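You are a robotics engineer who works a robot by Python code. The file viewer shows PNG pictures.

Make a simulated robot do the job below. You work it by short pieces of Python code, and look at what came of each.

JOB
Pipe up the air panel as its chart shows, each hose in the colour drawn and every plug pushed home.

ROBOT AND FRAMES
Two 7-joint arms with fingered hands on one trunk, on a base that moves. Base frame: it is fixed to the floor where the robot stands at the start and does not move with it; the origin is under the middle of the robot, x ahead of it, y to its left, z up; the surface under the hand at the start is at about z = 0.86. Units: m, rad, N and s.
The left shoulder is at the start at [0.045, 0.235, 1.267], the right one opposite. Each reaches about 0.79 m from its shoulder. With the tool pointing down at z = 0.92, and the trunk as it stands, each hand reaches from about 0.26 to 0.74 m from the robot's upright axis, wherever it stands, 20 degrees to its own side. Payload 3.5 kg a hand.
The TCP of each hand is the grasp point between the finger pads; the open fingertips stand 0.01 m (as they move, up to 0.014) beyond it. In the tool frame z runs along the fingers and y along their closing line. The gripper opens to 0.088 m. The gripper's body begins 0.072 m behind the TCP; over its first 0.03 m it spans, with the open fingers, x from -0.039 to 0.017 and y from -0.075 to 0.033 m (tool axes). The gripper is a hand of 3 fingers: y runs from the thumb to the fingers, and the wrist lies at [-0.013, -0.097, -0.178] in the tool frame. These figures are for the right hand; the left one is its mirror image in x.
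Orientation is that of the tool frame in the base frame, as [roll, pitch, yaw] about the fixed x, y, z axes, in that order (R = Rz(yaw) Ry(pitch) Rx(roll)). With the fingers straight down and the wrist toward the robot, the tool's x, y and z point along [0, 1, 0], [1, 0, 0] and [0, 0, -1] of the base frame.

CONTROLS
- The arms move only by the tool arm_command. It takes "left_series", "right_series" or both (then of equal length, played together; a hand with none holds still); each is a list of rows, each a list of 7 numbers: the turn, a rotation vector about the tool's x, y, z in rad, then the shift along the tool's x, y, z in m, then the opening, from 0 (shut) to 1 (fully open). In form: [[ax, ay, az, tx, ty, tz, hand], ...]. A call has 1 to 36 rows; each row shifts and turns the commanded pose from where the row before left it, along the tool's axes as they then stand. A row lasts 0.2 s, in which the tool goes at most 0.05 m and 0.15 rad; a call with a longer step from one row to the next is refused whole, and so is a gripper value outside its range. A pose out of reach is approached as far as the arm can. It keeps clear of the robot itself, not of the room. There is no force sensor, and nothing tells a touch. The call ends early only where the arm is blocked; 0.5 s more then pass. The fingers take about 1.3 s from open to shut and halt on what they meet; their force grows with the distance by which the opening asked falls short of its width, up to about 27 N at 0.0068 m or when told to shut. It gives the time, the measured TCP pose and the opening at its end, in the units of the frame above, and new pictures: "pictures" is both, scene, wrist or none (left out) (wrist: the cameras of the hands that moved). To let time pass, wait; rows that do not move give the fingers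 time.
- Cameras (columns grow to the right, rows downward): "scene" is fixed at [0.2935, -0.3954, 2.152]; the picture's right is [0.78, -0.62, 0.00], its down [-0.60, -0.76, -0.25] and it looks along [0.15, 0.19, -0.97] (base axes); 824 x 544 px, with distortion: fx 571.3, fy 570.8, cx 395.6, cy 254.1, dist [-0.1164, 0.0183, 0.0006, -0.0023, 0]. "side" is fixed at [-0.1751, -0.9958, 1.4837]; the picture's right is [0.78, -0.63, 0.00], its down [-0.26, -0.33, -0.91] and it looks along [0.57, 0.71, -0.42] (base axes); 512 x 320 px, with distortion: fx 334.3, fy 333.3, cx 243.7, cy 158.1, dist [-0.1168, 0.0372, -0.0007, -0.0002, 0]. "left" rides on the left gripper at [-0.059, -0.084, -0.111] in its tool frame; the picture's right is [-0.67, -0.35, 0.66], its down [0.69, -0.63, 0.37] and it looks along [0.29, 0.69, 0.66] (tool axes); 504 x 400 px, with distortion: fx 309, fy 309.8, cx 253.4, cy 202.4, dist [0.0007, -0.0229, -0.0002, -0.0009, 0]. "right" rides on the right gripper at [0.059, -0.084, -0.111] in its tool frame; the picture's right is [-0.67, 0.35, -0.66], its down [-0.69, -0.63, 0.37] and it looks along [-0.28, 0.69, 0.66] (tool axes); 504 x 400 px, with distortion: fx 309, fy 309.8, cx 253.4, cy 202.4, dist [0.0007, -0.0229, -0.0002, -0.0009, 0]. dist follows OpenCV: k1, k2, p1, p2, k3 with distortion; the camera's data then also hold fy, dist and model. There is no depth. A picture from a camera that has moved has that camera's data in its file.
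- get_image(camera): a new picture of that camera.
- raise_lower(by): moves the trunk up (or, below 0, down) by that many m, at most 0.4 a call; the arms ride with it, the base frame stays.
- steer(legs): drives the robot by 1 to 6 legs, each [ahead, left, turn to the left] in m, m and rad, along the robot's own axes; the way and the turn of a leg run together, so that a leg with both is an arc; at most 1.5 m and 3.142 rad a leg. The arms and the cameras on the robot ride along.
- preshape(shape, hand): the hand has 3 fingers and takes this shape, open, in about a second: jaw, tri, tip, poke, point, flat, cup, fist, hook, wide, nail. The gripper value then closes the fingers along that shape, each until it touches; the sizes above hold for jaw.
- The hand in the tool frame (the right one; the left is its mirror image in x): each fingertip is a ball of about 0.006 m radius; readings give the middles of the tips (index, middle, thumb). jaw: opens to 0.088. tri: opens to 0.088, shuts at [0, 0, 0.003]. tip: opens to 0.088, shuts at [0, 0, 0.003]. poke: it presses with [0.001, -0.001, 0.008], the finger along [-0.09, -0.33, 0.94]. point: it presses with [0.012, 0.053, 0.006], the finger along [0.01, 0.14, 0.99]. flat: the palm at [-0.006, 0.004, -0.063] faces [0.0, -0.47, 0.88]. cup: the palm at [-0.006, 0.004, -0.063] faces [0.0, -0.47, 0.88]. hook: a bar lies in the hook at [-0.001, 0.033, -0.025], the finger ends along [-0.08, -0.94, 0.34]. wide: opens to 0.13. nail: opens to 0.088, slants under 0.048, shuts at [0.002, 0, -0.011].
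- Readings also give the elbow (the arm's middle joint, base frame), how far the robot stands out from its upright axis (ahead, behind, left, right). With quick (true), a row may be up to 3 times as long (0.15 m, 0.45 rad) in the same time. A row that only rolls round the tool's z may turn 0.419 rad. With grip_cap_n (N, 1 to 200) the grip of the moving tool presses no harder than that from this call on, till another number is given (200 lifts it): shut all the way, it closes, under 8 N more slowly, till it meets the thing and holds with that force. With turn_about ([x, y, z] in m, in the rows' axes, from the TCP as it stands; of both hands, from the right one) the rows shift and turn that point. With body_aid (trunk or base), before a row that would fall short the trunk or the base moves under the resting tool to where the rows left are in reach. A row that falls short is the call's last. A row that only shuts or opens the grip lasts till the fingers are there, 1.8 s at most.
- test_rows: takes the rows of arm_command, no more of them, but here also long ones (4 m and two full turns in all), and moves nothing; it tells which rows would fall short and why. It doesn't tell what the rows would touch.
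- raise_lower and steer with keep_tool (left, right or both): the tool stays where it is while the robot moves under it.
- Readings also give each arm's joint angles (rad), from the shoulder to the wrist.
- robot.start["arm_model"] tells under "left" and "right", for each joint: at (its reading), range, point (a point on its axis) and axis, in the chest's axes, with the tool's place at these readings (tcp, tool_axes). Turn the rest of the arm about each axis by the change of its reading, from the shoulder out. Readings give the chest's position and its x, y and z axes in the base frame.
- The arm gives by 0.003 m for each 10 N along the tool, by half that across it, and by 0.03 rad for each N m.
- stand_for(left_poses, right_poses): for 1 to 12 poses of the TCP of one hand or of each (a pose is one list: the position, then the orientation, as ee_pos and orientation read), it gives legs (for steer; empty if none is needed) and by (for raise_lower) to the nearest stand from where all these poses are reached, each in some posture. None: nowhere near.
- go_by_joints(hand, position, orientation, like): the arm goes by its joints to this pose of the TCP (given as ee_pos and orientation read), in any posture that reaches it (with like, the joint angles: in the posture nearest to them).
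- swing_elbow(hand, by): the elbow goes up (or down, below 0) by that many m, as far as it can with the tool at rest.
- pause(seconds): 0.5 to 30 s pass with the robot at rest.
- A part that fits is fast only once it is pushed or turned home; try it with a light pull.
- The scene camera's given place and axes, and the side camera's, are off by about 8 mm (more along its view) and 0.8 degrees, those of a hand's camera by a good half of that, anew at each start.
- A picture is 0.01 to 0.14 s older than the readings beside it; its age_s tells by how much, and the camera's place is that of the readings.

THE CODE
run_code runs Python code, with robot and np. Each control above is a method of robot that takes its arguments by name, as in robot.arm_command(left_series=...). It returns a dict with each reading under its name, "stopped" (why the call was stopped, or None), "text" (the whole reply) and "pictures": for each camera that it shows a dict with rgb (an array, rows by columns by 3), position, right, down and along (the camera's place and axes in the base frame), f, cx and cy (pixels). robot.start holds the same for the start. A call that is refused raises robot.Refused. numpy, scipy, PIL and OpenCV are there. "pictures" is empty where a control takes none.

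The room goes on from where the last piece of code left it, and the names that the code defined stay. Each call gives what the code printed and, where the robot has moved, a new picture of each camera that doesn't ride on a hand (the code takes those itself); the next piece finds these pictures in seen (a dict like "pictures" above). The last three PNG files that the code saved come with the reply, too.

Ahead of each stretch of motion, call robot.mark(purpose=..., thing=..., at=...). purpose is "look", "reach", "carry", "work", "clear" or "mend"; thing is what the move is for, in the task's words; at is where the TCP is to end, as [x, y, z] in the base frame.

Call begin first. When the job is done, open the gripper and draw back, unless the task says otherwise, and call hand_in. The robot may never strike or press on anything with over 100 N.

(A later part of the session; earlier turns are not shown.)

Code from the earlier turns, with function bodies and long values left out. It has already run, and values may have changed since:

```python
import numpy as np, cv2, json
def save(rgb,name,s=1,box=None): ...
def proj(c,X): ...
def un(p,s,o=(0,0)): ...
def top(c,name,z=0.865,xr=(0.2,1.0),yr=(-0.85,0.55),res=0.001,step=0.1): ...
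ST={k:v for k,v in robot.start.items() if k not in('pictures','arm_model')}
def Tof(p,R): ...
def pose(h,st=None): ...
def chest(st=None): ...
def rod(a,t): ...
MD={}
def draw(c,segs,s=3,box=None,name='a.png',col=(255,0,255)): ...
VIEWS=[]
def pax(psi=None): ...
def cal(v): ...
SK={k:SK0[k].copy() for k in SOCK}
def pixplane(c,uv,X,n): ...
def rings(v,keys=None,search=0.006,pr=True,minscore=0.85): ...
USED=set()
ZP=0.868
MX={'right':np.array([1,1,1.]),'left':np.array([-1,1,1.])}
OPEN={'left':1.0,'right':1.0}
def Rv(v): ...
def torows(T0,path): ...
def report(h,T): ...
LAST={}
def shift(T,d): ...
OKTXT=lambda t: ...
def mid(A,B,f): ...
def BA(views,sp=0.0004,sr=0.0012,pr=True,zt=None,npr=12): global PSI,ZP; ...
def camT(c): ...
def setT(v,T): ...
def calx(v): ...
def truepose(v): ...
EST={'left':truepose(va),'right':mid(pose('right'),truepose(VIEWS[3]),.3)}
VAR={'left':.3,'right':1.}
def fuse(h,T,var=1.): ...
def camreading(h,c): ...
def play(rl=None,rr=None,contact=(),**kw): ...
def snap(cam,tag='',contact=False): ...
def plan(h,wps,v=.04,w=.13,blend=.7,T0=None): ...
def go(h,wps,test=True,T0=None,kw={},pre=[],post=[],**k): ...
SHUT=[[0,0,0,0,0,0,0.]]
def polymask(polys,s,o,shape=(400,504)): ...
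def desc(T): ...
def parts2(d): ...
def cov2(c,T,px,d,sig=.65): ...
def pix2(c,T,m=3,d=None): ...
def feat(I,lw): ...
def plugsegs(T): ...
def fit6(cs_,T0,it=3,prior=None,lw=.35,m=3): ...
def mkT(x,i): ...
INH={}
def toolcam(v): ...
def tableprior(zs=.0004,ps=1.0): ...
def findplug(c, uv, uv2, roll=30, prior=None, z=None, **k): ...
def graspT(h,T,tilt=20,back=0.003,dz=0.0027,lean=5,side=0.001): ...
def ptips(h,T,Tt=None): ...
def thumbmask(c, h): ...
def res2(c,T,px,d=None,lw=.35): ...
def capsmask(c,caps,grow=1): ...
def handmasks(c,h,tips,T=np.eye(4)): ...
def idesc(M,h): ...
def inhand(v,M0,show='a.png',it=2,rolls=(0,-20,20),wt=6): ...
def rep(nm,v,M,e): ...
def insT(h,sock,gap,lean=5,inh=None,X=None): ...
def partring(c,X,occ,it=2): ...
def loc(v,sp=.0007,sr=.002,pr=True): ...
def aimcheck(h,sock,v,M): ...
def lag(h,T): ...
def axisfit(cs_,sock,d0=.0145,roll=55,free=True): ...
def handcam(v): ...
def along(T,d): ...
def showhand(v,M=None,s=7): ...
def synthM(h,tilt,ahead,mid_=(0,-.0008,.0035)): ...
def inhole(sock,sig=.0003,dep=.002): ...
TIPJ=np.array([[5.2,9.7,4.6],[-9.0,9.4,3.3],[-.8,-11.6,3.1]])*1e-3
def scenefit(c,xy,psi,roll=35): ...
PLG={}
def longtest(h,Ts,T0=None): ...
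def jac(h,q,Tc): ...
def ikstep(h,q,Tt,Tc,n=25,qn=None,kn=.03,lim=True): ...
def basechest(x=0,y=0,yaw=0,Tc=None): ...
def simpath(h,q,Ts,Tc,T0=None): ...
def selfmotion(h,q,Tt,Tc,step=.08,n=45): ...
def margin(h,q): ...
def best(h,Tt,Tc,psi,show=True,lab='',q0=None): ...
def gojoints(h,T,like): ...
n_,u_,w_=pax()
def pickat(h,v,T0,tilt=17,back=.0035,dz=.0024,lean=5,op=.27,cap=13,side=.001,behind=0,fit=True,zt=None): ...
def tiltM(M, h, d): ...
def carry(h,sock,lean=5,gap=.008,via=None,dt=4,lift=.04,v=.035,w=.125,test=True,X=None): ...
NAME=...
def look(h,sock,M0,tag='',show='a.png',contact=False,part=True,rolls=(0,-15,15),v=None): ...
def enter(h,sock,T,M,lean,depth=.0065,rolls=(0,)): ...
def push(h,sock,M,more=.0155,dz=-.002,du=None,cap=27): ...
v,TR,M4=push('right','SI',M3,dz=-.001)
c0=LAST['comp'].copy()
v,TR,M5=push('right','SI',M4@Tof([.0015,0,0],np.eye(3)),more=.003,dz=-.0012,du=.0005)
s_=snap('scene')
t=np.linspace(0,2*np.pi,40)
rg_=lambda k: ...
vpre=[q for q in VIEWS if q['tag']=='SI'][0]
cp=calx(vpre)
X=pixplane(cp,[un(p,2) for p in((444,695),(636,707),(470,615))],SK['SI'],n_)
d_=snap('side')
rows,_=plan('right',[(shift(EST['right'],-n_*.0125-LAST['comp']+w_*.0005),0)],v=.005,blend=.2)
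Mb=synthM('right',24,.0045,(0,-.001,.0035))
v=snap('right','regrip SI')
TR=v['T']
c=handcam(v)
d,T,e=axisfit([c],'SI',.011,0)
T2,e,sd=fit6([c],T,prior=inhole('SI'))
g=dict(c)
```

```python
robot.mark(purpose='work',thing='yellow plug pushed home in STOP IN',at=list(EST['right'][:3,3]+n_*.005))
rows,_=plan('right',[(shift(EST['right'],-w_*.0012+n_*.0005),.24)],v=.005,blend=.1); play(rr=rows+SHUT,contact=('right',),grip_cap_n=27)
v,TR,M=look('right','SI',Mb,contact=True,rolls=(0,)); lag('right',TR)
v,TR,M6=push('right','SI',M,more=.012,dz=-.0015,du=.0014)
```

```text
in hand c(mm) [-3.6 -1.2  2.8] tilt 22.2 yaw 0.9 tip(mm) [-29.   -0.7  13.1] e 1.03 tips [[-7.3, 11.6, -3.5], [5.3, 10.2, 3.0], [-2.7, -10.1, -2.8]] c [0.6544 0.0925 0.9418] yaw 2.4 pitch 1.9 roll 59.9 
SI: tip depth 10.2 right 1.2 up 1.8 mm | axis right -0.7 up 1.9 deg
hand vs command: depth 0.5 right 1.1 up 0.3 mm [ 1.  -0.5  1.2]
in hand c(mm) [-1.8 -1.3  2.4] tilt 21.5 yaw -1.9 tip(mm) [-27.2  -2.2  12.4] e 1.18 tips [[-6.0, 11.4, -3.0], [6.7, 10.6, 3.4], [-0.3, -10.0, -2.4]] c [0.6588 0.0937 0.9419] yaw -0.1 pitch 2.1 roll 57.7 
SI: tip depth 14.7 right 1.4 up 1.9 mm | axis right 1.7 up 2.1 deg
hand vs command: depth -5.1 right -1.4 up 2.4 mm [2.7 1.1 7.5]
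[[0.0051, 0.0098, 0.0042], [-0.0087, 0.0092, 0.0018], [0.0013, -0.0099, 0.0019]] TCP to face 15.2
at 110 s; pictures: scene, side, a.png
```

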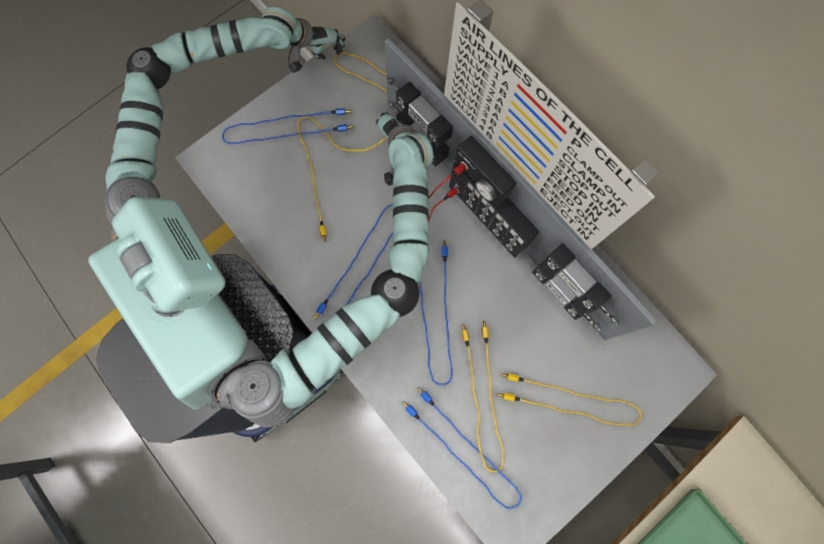

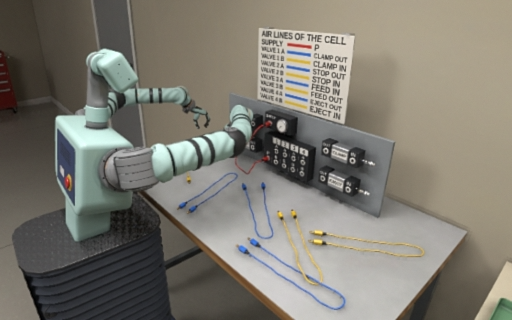

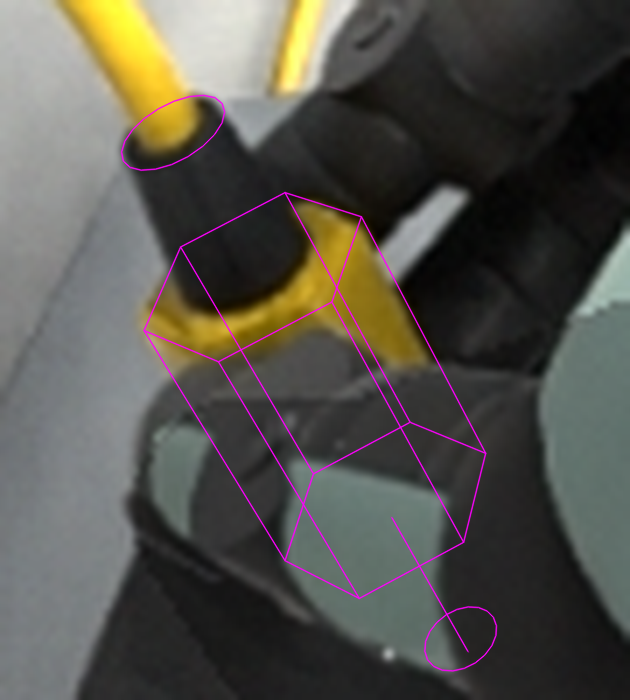

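```python
def pull(h,sock,T,M,M0=None,extra=.0022):
    n,u,w=pax(); lg=(EST[h][:3,3]-T[:3,3])@n; el=0.002 if M0 is None else np.clip((M0[:3,3]-M[:3,3])@M[:3,0],.001,.003)
    rows,_=plan(h,[(shift(EST[h],-n*(lg+el+extra)-LAST['comp']),0)],v=.004,w=.03,blend=.3)
    play(**{'rl' if h=='left' else 'rr':rows},contact=(h,),grip_cap_n=13)
    v,T,M=look(h,sock,M@Tof([.002,0,0],np.eye(3)),contact=True,rolls=(0,)); lag(h,T); print('plug centre to face %.1f (home 12.8)'%((SK[sock]-(T@M)[:3,3])@n*1e3)); return v,T,M
v,TR,M7=pull('right','SI',TR,M6,M)
```

```text
in hand c(mm) [-4.2 -1.3  3.9] tilt 20.7 yaw 0.5 tip(mm) [-29.8  -1.   13.6] e 0.95 tips [[-8.4, 11.5, -2.4], [4.4, 10.2, 3.8], [-3.6, -10.1, -1.9]] c [0.6587 0.0932 0.941 ] yaw 1.7 pitch 3.5 roll 2.3 
SI: tip depth 14.5 right 0.9 up 1.7 mm | axis right -0.1 up 3.5 deg
hand vs command: depth 1.1 right 0.5 up 0.4 mm [ 2.7 -2.6 -0.3]
plug centre to face 12.8 (home 12.8)
at 111 s; pictures: scene, side, a.png
```

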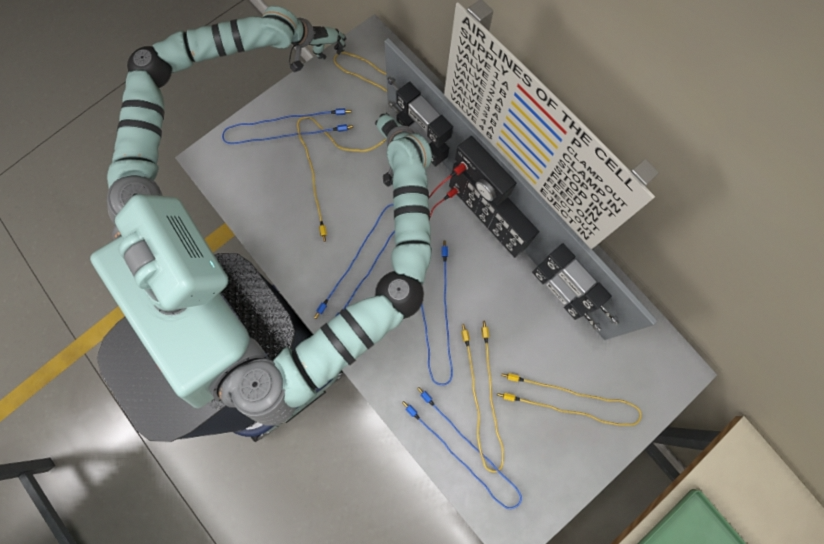

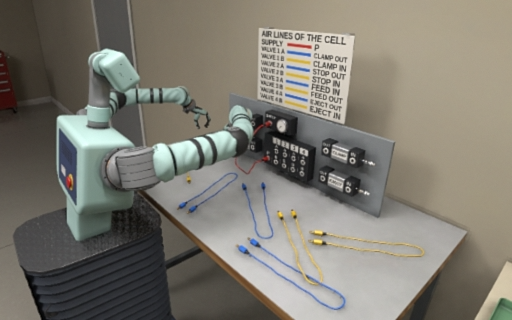

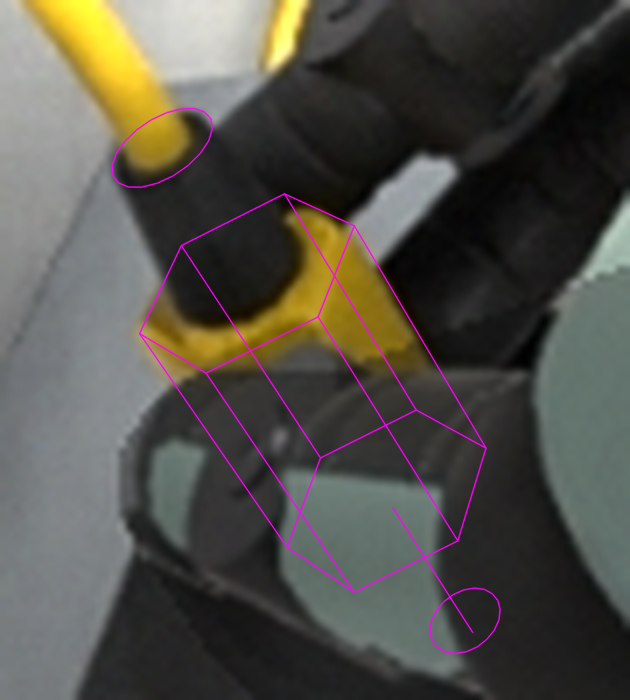

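```python
USED.add('SI')
def release(h,sock,T,then,up=.035,back=.012,op=.28,v=.04,test=True,thing=None,at=None):
    n,u,w=pax(); EST[h]=shift(T,-n*.001); VAR[h]=.7
    A=shift(EST[h],w*up-n*back); robot.mark(purpose='clear',thing=LAST['thing']+' in '+NAME[sock],at=list(A[:3,3]))
    wps=[(A,op,.5)]+(then(A) if then else [])
    rows,path=plan(h,wps,v=v); rows=[[0,0,0,0,0,0,op]]+[r_[:6]+[op] for r_ in rows]
    if test:
        t=robot.test_rows(**{h+'_series':rows[:36]})['text']
        if test=='show': print(len(rows),t); return
        assert OKTXT(t),t
    # the mark changes where the hand has cleared the plug
    k=1+next(i for i,(Tq,o) in enumerate(path) if np.linalg.norm(Tq[:3,3]-EST[h][:3,3])>.9*np.hypot(up,back))+1 if then else len(rows)
    LAST['split']=(rows,k)
    if then: robot.mark(purpose='clear',thing=LAST['thing']+' in '+NAME[sock],at=list(EST[h][:3,3])); play(**{'rl' if h=='left' else 'rr':rows[:1]},contact=(h,)); rows=rows[1:]; robot.mark(purpose='reach',thing=thing or 'next hose plug',at=list(at if at is not None else wps[-1][0][:3,3]))
    play(**{'rl' if h=='left' else 'rr':rows}); report(h,wps[-1][0])
sc=cal(snap('scene')); T,e=scenefit(sc,PLG['yL2'][:2,3],-116,7); print(desc(T),e); PLG['yL2']=T
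Tg=graspT('right',T,17,.0055,.0024); Th=shift(Tg,[0,0,.04])
release('right','SI',TR,lambda A:[(shift(mid(A,Th,.5),[0,0,.02]),None),(Th,None,.8),(Tg,None)],test='show')
```

```text
c [0.3824 0.027  0.8685] yaw -116.3 pitch 0.0 roll 7.0 tip [0.3703 0.0025 0.8685] 0.39994800999856395
23 right hand would fall short: row 23 (row 23: the arm would meet the robot's body; short by 0.016 m and 0.0 rad; another posture of the arm reaches the last pose; with body_aid the robot looks for a place from which the rows are in reach)
right fingertips at the last pose, as now bent (base frame): [[0.397, 0.032, 0.866], [0.389, 0.019, 0.872], [0.375, 0.036, 0.868]]
at 111 s; pictures: scene, side
```

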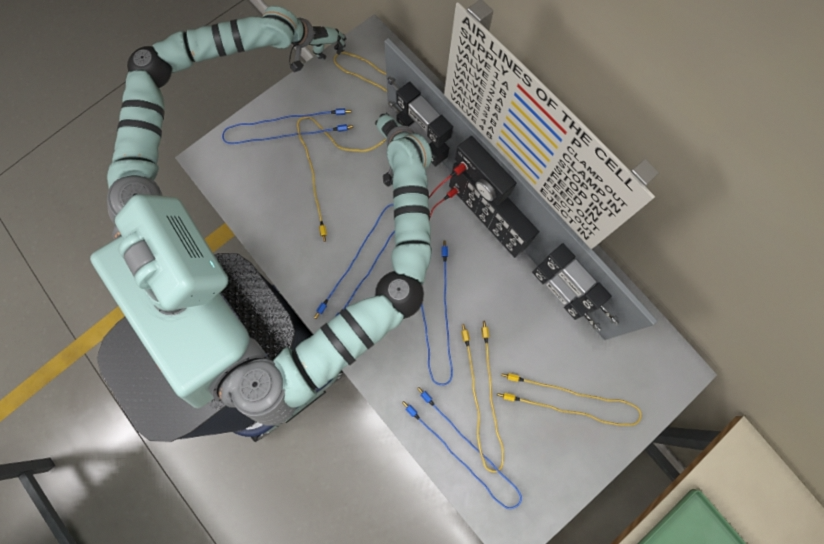

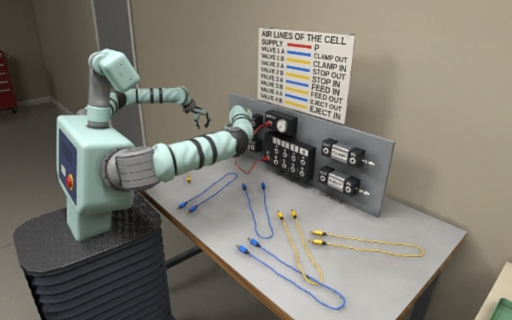

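```python
def yawed(T,d): return Tof(T[:3,3],rod(np.array([0,0,1.]),np.radians(d))@T[:3,:3])
for d in(4,8,12,16):
    Tg=graspT('right',yawed(PLG['yL2'],d),17,.0055,.0024); Th=shift(Tg,[0,0,.04]); print(d,end=' ')
    release('right','SI',TR,lambda A:[(shift(mid(A,Th,.5),[0,0,.02]),None),(Th,None,.8),(shift(Tg,[0,0,-.003]),None)],test='show')
```

```text
4 23 every row is in reach
right fingertips at the last pose, as now bent (base frame): [[0.396, 0.032, 0.863], [0.39, 0.019, 0.869], [0.374, 0.035, 0.865]]
8 22 every row is in reach
right fingertips at the last pose, as now bent (base frame): [[0.396, 0.034, 0.863], [0.39, 0.02, 0.868], [0.374, 0.034, 0.865]]
12 22 every row is in reach
right fingertips at the last pose, as now bent (base frame): [[0.395, 0.034, 0.863], [0.391, 0.02, 0.869], [0.373, 0.034, 0.865]]
16 21 every row is in reach
right fingertips at the last pose, as now bent (base frame): [[0.394, 0.035, 0.863], [0.391, 0.021, 0.869], [0.372, 0.033, 0.865]]
at 111 s; pictures: scene, side
```

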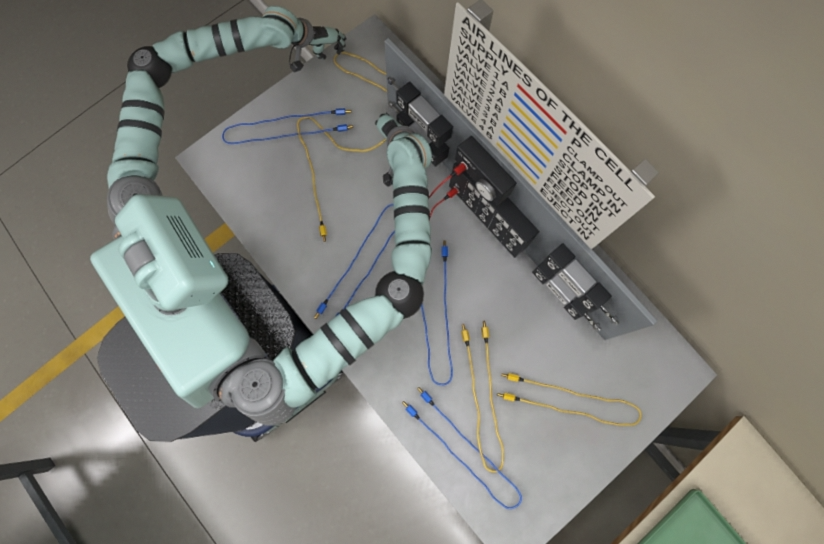

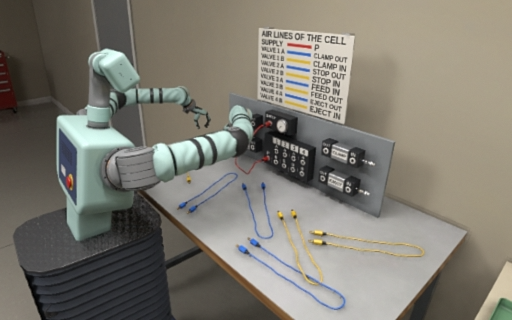

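```python
def pickat(h,v,T0,tilt=17,back=.0055,dz=.0024,lean=5,op=.27,cap=13,side=.001,behind=0,fit=True,dyaw=0):
    if not v.get('rings'): rings(v,pr=False,minscore=.9)
    if v['rings']: loc(v)
    c=calx(v); c['occ'],_=handmasks(toolcam(v),h,v['tips'])
    if fit:
        T,e,sd=fit6([c],T0,prior=tableprior(),m=4); print('plug',desc(T),'%.2f'%e); draw(c,plugsegs(T),2,None,'h.png'); assert e<1.15 and np.linalg.norm(T[:3,3]-T0[:3,3])<.005
    else: T=T0
    if v.get('rings'): EST[h]=truepose(v); VAR[h]=.2
    Ty=yawed(T,dyaw); Tg=graspT(h,Ty,tilt,back,dz,lean,side); a=Ty[:3,0]; robot.mark(purpose='reach',thing=LAST.get('thing','hose plug'),at=list(Tg[:3,3]))
    wp=[(shift(Tg,[0,0,.018]-behind*a),op)]+([(shift(Tg,[0,0,.001]-behind*a),op,.5)] if behind else [])+[(Tg,op,.5)]
    r=go(h,wp,v=.016,blend=.4); assert not r['stopped']
    play(**{'rl' if h=='left' else 'rr':SHUT},contact=(h,),grip_cap_n=cap)
    v1=snap(h,'closed'); v1['tipsread']=v1['tips']; v1['tips']=TIPJ*MX[h]; M0=np.linalg.inv(EST[h])@Ty; print('lying',idesc(M0,h),ST[h+'_fingertips'])
    M,e,sd=inhand(v1,M0,'a.png'); rep('closed',v1,M,e); INH[h]=M; return v1,M
Tg=graspT('right',yawed(PLG['yL2'],5),17,.0055,.0024); Th=shift(Tg,[0,0,.04])
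release('right','SI',TR,lambda A:[(shift(mid(A,Th,.5),[0,0,.02]),None),(Th,None,.8)],thing='second plug of the yellow hose',at=Tg[:3,3])
v=snap('right','hover yL2')
v1,M1=pickat('right',v,PLG['yL2'],dyaw=5)
```

```text
right at [0.3852 0.0306 0.9123] err mm [-0.13 -1.19  1.37] mrad [-1.3 -1.9 -2.9] open 0.0239 
  q [2.367, 0.215, -1.81, 1.876, 2.251, -1.932, 2.937] elbow [0.3355, -0.1178, 1.2507] chest [0.0362, 0.0028, 1.0951]
loc right ['1A', '1B', '2A', '2B', '3A'] tcp shift mm [ 0.01 -0.29 -0.  ] rot [ 0.3 -0.3 -0.6] max px 0.08
plug c [0.3806 0.0294 0.8702] yaw -115.6 pitch -1.2 roll 8.1 tip [0.3688 0.0047 0.8696] 0.85
right at [0.3837 0.035  0.8713] err mm [0.24 0.83 0.37] mrad [-3.7  0.1  3.9] open 0.0236 
  q [2.278, 0.152, -1.833, 1.847, 2.173, -1.939, 2.983] elbow [0.3508, -0.1053, 1.2176] chest [0.0362, 0.0022, 1.0915]
lying c(mm) [-5.3 -1.   2.5] tilt 18.3 yaw -0.2 tip(mm) [-31.2  -1.1  11.1] [[0.0046, 0.0064, 0.0043], [-0.0091, 0.0066, 0.0024], [-0.0006, -0.0138, 0.0021]]
closed c(mm) [-0.7 -1.3  2.6] tilt 32.7 yaw 12.5 tip(mm) [-23.1   4.7  17. ] e 0.70 tips [[-1.4, 12.1, -3.1], [9.5, 8.1, 5.1], [-1.9, -10.0, -1.9]] c [0.382  0.0335 0.8688] yaw -96.3 pitch -14.1 roll 33.2
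at 120 s; pictures: scene, side, h.png, a.png
```

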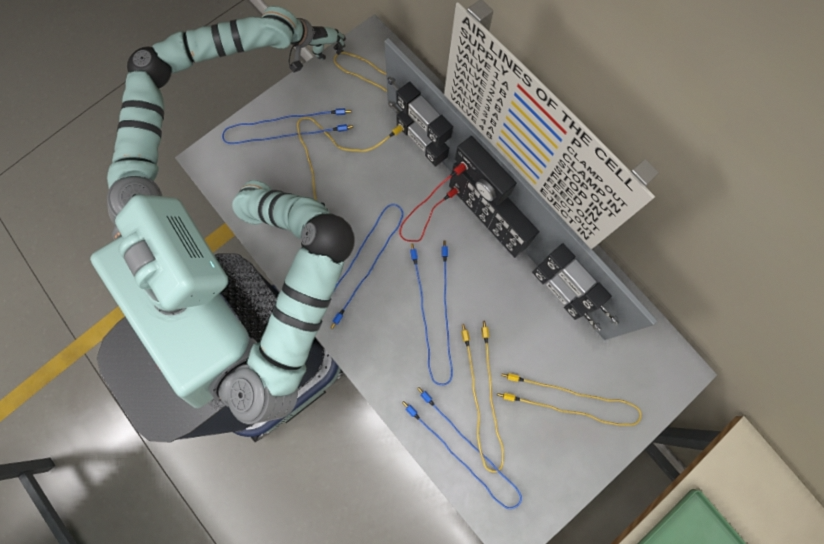

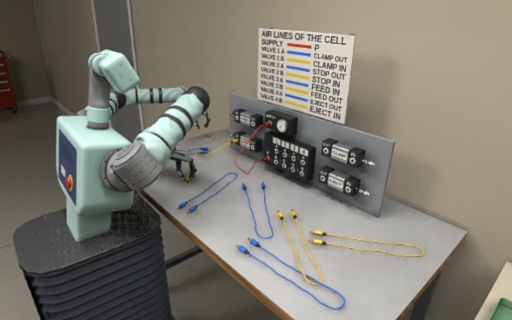

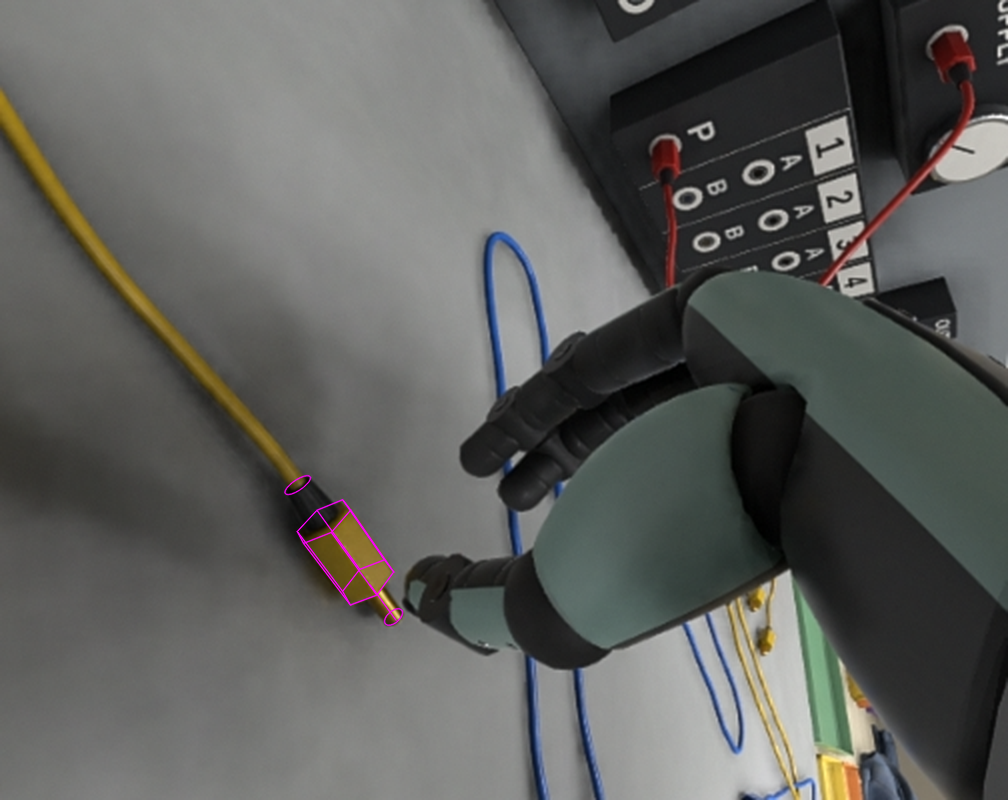

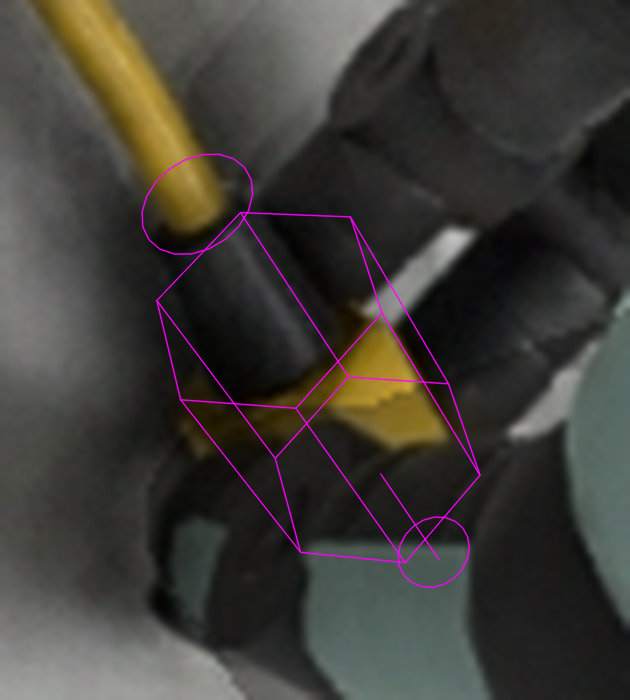

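```python
def tableprior(zs=.0003,ps=1.0):
    return lambda T:np.repeat([(T[2,3]-ZP)/zs,np.degrees(T[2,0])/ps],60)
c=calx(v); c['occ'],_=handmasks(toolcam(v),'right',v['tips']); T,e,sd=fit6([c],PLG['yL2'],prior=tableprior(),m=4); print(desc(T),e)
c1=handcam(v1); best_=None
for d in(0,.002,.004):
    T0=yawed(T,3); T0=shift(T0,T0[:3,0]*d-EST['right'][:3,1]*.002); T1,e,sd=fit6([c1],T0,prior=tableprior(),m=3); M=np.linalg.inv(EST['right'])@T1; rep('closed',v1,M,e)
c1['rgb']=np.clip(c1['rgb']*2.,0,255); draw(c1,plugsegs(T1),8,(180,215,280,325),'a.png')
```

```text
c [0.3812 0.0278 0.8685] yaw -116.4 pitch -0.2 roll 7.9 tip [0.3691 0.0033 0.8684] 0.8377292749583959
closed c(mm) [-7.1 -4.4  4.5] tilt 16.7 yaw -8.0 tip(mm) [-33.1  -8.2  12.3] e 0.67 tips [[-13.6, 12.6, -2.5], [-0.5, 13.7, 2.9], [-5.4, -7.9, -1.1]] c [0.3767 0.0283 0.8685] yaw -118.6 pitch -0.3 roll 4.2 
closed c(mm) [-7.1 -4.4  4.5] tilt 16.7 yaw -8.0 tip(mm) [-33.1  -8.2  12.3] e 0.67 tips [[-13.6, 12.6, -2.5], [-0.5, 13.7, 2.9], [-5.4, -7.9, -1.1]] c [0.3767 0.0283 0.8685] yaw -118.5 pitch -0.3 roll 4.2 
closed c(mm) [-7.1 -4.4  4.5] tilt 16.7 yaw -8.0 tip(mm) [-33.   -8.2  12.3] e 0.67 tips [[-13.6, 12.6, -2.5], [-0.5, 13.7, 2.9], [-5.4, -7.9, -1.1]] c [0.3767 0.0283 0.8685] yaw -118.5 pitch -0.3 roll 4.2
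at 120 s; pictures: a.png
```

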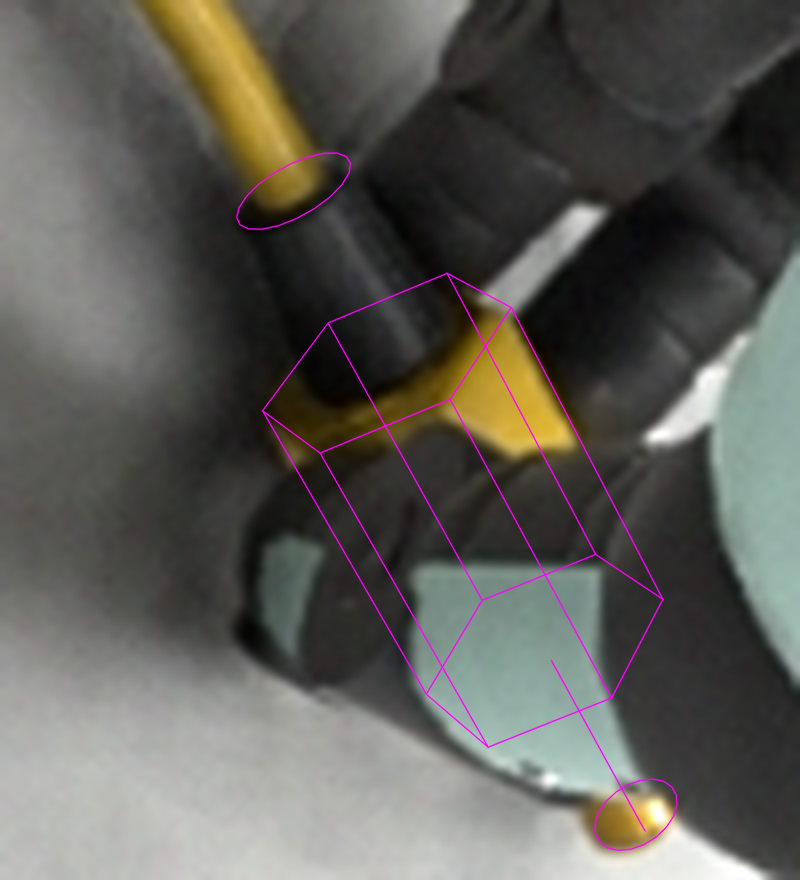

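```python
robot.mark(purpose='mend',thing='second yellow plug, gripped too far back',at=list(T1[:3,3]))
Ty=yawed(T1,6.5); Tg=graspT('right',Ty,17,.0047,.0024)
r=go('right',[(Tg,.25)],v=.006,blend=.2,pre=[[0,0,0,0,0,0,.25]]) if False else None
OPEN['right']=.25; r=go('right',[(Tg,.25)],v=.006,blend=.2,pre=[[0,0,0,0,0,0,.25]])
play(rr=SHUT,contact=('right',),grip_cap_n=13)
def closedfit(h,T0):
    v1=snap(h,'closed'); v1['tipsread']=v1['tips']; v1['tips']=TIPJ*MX[h]; c1=handcam(v1); T1,e,sd=fit6([c1],T0,prior=tableprior(),m=4)
    M=np.linalg.inv(EST[h])@T1; rep('closed',v1,M,e); print(ST[h+'_fingertips']); INH[h]=M
    c1['rgb']=np.clip(c1['rgb']*min(2.5,150/np.percentile(c1['rgb'][200:340,180:330],70)),0,255); u=proj(c1,T1[:3,3])[0].astype(int); draw(c1,plugsegs(T1),7,(u[0]-45,u[1]-55,u[0]+45,u[1]+50),'a.png'); return v1,M
v1,M1=closedfit('right',yawed(T1,4))
```

```text
right at [0.3803 0.0323 0.873 ] err mm [ 0.93 -0.01  2.07] mrad [-1.6  2.4  4.1] open 0.0247 
  q [2.264, 0.155, -1.822, 1.852, 2.192, -1.967, 3.016] elbow [0.3507, -0.1102, 1.2161] chest [0.0364, 0.0021, 1.0919]
closed c(mm) [-7.4 -3.3  4.9] tilt 16.6 yaw -8.5 tip(mm) [-33.3  -7.3  12.6] e 0.63 tips [[-13.9, 11.3, -2.4], [-0.8, 12.5, 3.1], [-5.5, -9.2, -1.0]] c [0.3737 0.0254 0.8685] yaw -120.5 pitch -0.3 roll 0.4 
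[[0.0052, 0.0073, 0.0031], [-0.01, 0.0074, 0.0025], [-0.0014, -0.0136, 0.0026]]
at 123 s; pictures: scene, side, a.png
```

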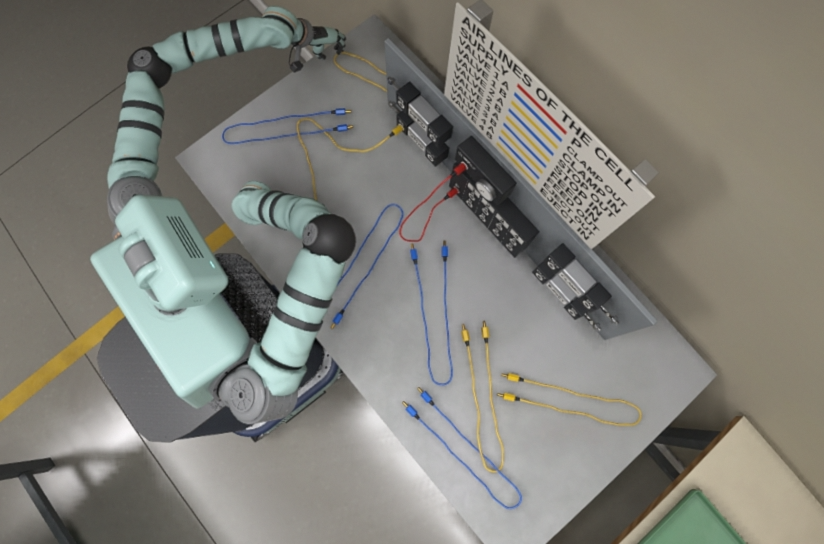

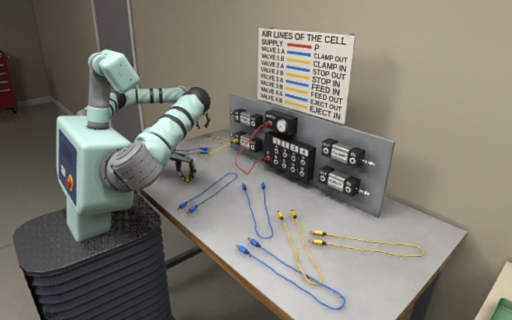

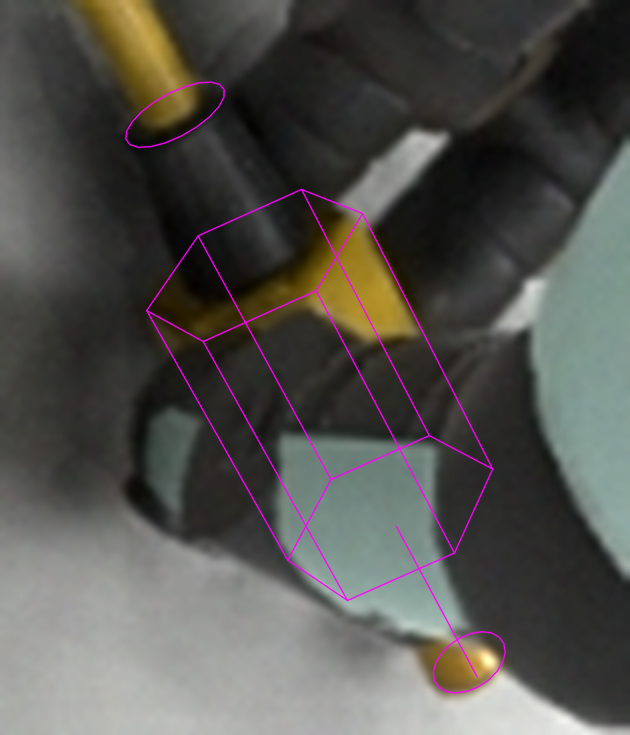

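```python
cl2=[q for q in VIEWS if q['tag']=='closed'][-2:]; ims=[]
for q in cl2:
    rings(q,pr=False); Tt=loc(q); c1=handcam(q); T_,e,sd=fit6([c1],Tt@M1,prior=tableprior(),m=4); print(Tt[:3,3],desc(T_)); ims.append(np.clip(q['rgb']*1.5,0,255))
save(np.hstack(ims),'a.png',1.5)
```

```text
loc right ['1A', '2A', '2B', '3A', 'CO'] tcp shift mm [0.42 0.06 0.29] rot [ 0.2 -0.2  1.3] max px 0.08
[0.3839 0.0345 0.8714] c [0.3772 0.0281 0.8685] yaw -118.7 pitch -0.2 roll 2.0 tip [0.3641 0.0041 0.8684]
loc right ['1A', '2A', '2B', '3A', '3B', '4A', 'CO'] tcp shift mm [ 0.93 -0.02  0.48] rot [-0.7 -0.7  2.7] max px 0.08
[0.3807 0.0321 0.8718] c [0.3749 0.0248 0.8685] yaw -120.6 pitch -0.2 roll 0.3 tip [0.361  0.0013 0.8685]
at 123 s; pictures: a.png
```

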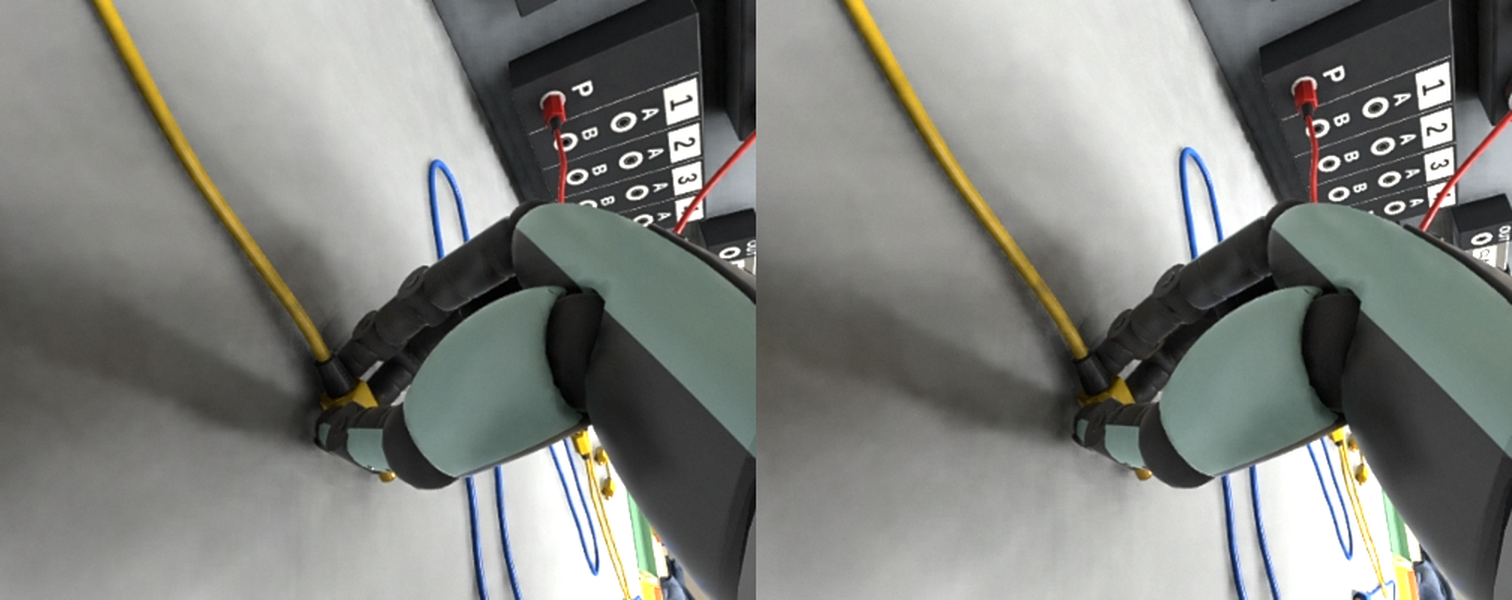

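```python
EST['right']=Tt; VAR['right']=.2
Rz=rod(np.array([0,0,1.]),np.radians(15)); pc=T_[:3,3]; Tn=Tof(pc-Rz@pc,Rz)@EST['right']
r=go('right',[(Tn,0)],v=.01,w=.1,blend=.3)
play(rr=[[0,0,0,0,0,0,.28]],contact=('right',)); print(ST['right_opening'])
v=snap('right','reopen'); rings(v,pr=False); EST['right']=loc(v); VAR['right']=.2
c=handcam(v); T2,e,sd=fit6([c],yawed(T_,15),prior=tableprior(),m=4); print(desc(T2),e,ptips('right',T2))
c['rgb']=np.clip(c['rgb']*1.8,0,255); draw(c,plugsegs(T2),7,(170,200,290,335),'a.png')
```

```text
right at [0.378  0.0338 0.871 ] err mm [-0.56  0.42 -0.75] mrad [-2.   1.7 -4.4] open 0.0054 
  q [2.225, 0.204, -1.792, 1.984, 1.99, -1.957, 2.909] elbow [0.3594, -0.1254, 1.21] chest [0.0364, 0.0019, 1.0919]
0.0286
loc right ['1A', 'SO'] tcp shift mm [-0.3  -0.3  -0.32] rot [ 0.2  0.8 -1. ] max px 0.01
c [0.3721 0.0251 0.8685] yaw -119.2 pitch 0.3 roll 7.2 tip [0.3588 0.0012 0.8687] 0.5735894257797355 [[-21.2, 17.9, 0.1], [-7.6, 21.0, 4.4], [-0.8, -17.3, -0.3]]
at 126 s; pictures: scene, side, a.png
```

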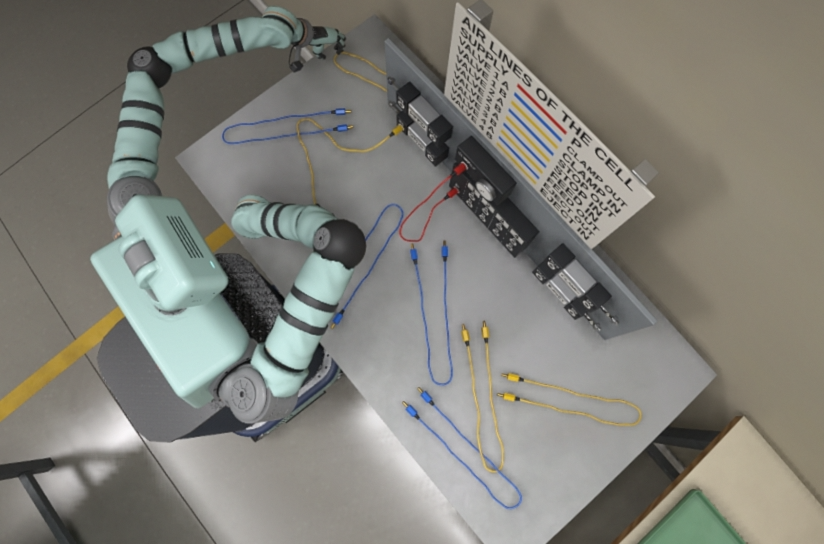

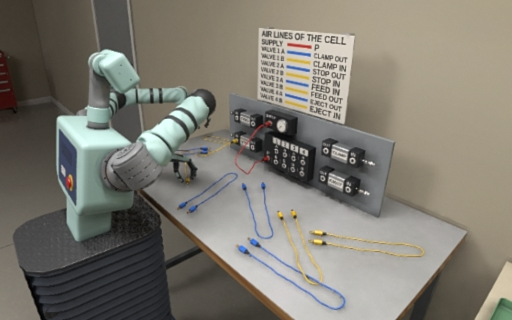

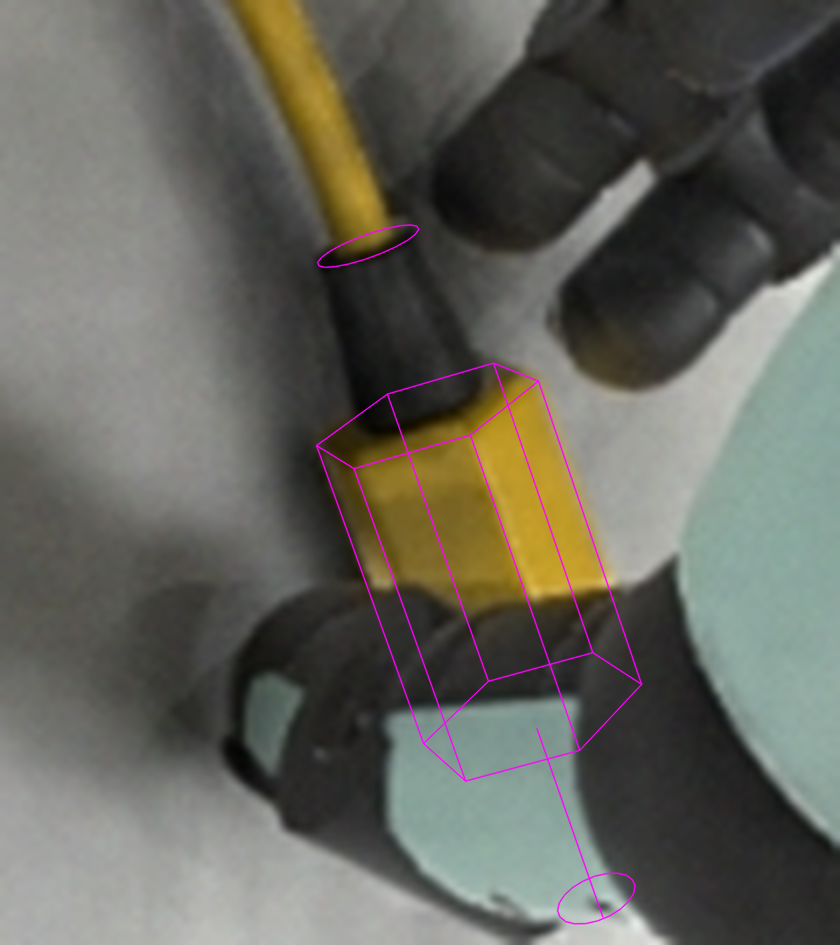

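```python
CH0=chest(); Tg=graspT('right',T2,17,.0045,.0024)
for tl,ln,dy in((17,5,0),(17,5,3),(17,0,0),(20,5,0),(14,5,0),(17,8,0)):
    Tq=graspT('right',yawed(T2,dy),tl,.0045,.0024,ln); print(tl,ln,dy,robot.test_rows(right_series=plan('right',[(Tq,.28)],v=.01,w=.06)[0])['text'].split('\n')[0])
o=[(margin('right',q),q,e) for q,e in selfmotion('right',np.array(ST['right_joint angles']),Tg,CH0) if q[5]<0]
for m,q,e in sorted(o,key=lambda t:t[1][0])[::3]:
    if m>-.1: print('%.2f'%m,np.round(q,2),np.round(e,3))
```

```text
17 5 0 right hand would fall short: row 6 (row 6: the arm would meet the robot's body; short by 0.001 m and 0.052 rad; another posture of the arm reaches the last pose; with body_aid the robot looks for a place from which the rows are in reach)
17 5 3 every row is in reach
17 0 0 every row is in reach
20 5 0 right hand would fall short: row 7 (row 7: the arm would meet the robot's body; short by 0.001 m and 0.052 rad; another posture of the arm reaches the last pose; with body_aid the robot looks for a place from which the rows are in reach)
14 5 0 right hand would fall short: row 6, 7 (row 6: the arm would meet the robot's body; short by 0.001 m and 0.052 rad; another posture of the arm reaches the last pose; with body_aid the robot looks for a place from which the rows are in reach)
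17 8 0 right hand would fall short: row 5, 6, 7 (row 5: the arm would meet the robot's body; short by 0.001 m and 0.052 rad; another posture of the arm reaches the last pose; with body_aid the robot looks for a place from which the rows are in reach)
-0.07 [ 2.29  0.14 -1.85  1.81  2.29 -1.95  3.07] [ 0.347 -0.099  1.217]
0.03 [ 2.39  0.1  -1.93  1.81  2.29 -1.78  2.97] [ 0.328 -0.083  1.239]
0.13 [ 2.5   0.05 -2.01  1.8   2.31 -1.61  2.88] [ 0.306 -0.066  1.257]
0.23 [ 2.61 -0.01 -2.09  1.8   2.35 -1.45  2.77] [ 0.28  -0.047  1.27 ]
0.25 [ 2.71 -0.07 -2.16  1.8   2.41 -1.31  2.66] [ 0.253 -0.029  1.279]
0.15 [ 2.81 -0.14 -2.22  1.79  2.49 -1.17  2.54] [ 0.225 -0.011  1.282]
0.06 [ 2.91 -0.21 -2.28  1.79  2.6  -1.06  2.42] [0.198 0.006 1.281]
-0.03 [ 2.99 -0.29 -2.32  1.78  2.72 -0.97  2.28] [0.172 0.02  1.275]
at 126 s; pictures: scene, side
```

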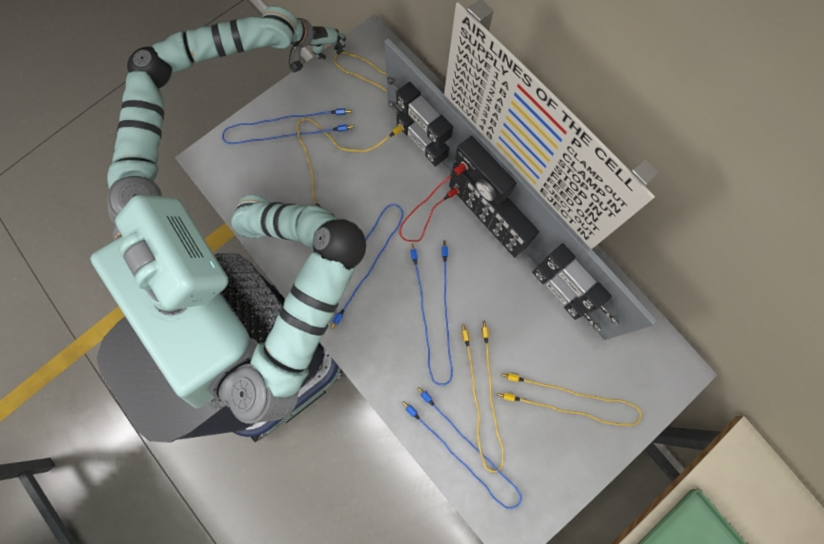

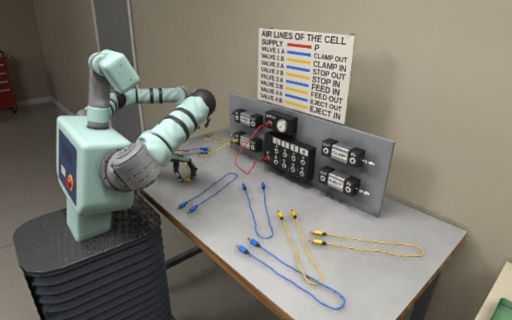

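```python
import inspect
import time
s=snap('scene'); 
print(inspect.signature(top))
top(cal(s),'top.png',ZP,(0.2,0.85),(-0.6,0.45),0.001,0.05)
v=snap('right','x'); save(v['rgb'],'r.png')
print(ST['right_joints'] if 'right_joints' in ST else list(ST.keys()))
```

```text
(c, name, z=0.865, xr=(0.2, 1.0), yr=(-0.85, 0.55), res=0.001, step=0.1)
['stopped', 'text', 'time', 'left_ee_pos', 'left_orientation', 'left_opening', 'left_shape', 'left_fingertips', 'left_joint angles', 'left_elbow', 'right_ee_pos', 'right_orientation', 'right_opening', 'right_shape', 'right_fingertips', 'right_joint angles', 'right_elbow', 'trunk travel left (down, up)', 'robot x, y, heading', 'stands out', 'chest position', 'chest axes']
at 126 s; pictures: top.png, r.png
```

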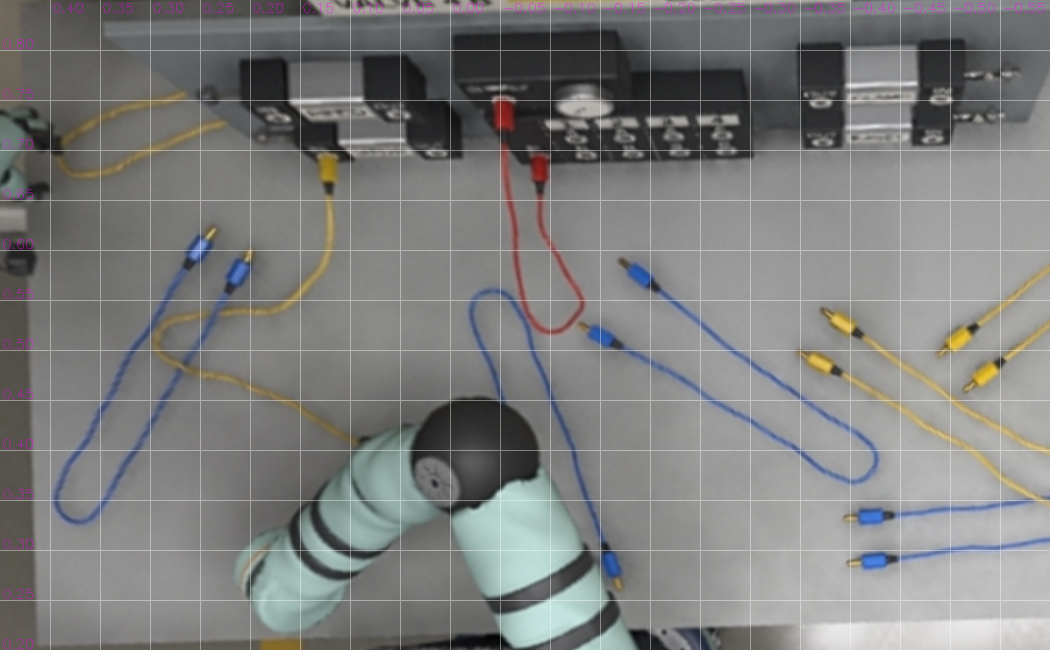

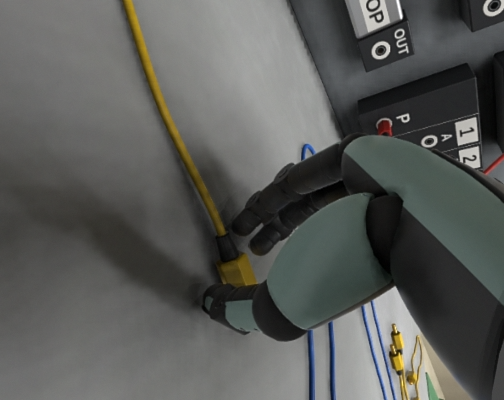

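```python
h='right'
rings(v,pr=False,minscore=.9); print(v['rings'].keys())
if v['rings']: loc(v)
c=calx(v); c['occ'],_=handmasks(toolcam(v),h,v['tips'])
T,e,sd=fit6([c],T2,prior=tableprior(),m=4); print(desc(T),e, desc(T2))
u=proj(c,T[:3,3])[0].astype(int); draw(c,plugsegs(T),7,(u[0]-45,u[1]-55,u[0]+45,u[1]+50),'a.png')
print(ST['right_joint angles'],ST['right_elbow'],MD['right']['rg'].T)
for lean in (0,2,5):
    Tg=graspT(h,T2,17,.0042,.0024,lean)
    print(lean,longtest(h,[Tg]))
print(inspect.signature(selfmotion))
```

```text
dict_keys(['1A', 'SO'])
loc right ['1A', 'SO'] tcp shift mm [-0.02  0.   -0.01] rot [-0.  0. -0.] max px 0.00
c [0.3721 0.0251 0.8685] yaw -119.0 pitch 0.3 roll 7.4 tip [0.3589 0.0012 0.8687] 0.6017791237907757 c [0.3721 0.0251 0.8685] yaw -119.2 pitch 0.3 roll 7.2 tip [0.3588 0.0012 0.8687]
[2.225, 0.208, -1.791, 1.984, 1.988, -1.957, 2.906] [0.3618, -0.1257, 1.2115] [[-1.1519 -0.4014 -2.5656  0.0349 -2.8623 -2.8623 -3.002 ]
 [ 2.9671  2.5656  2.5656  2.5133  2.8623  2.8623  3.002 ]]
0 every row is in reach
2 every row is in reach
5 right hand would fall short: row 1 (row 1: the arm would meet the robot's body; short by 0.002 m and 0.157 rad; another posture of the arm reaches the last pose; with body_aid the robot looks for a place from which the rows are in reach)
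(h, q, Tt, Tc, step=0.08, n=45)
at 126 s; pictures: scene, side, a.png
```

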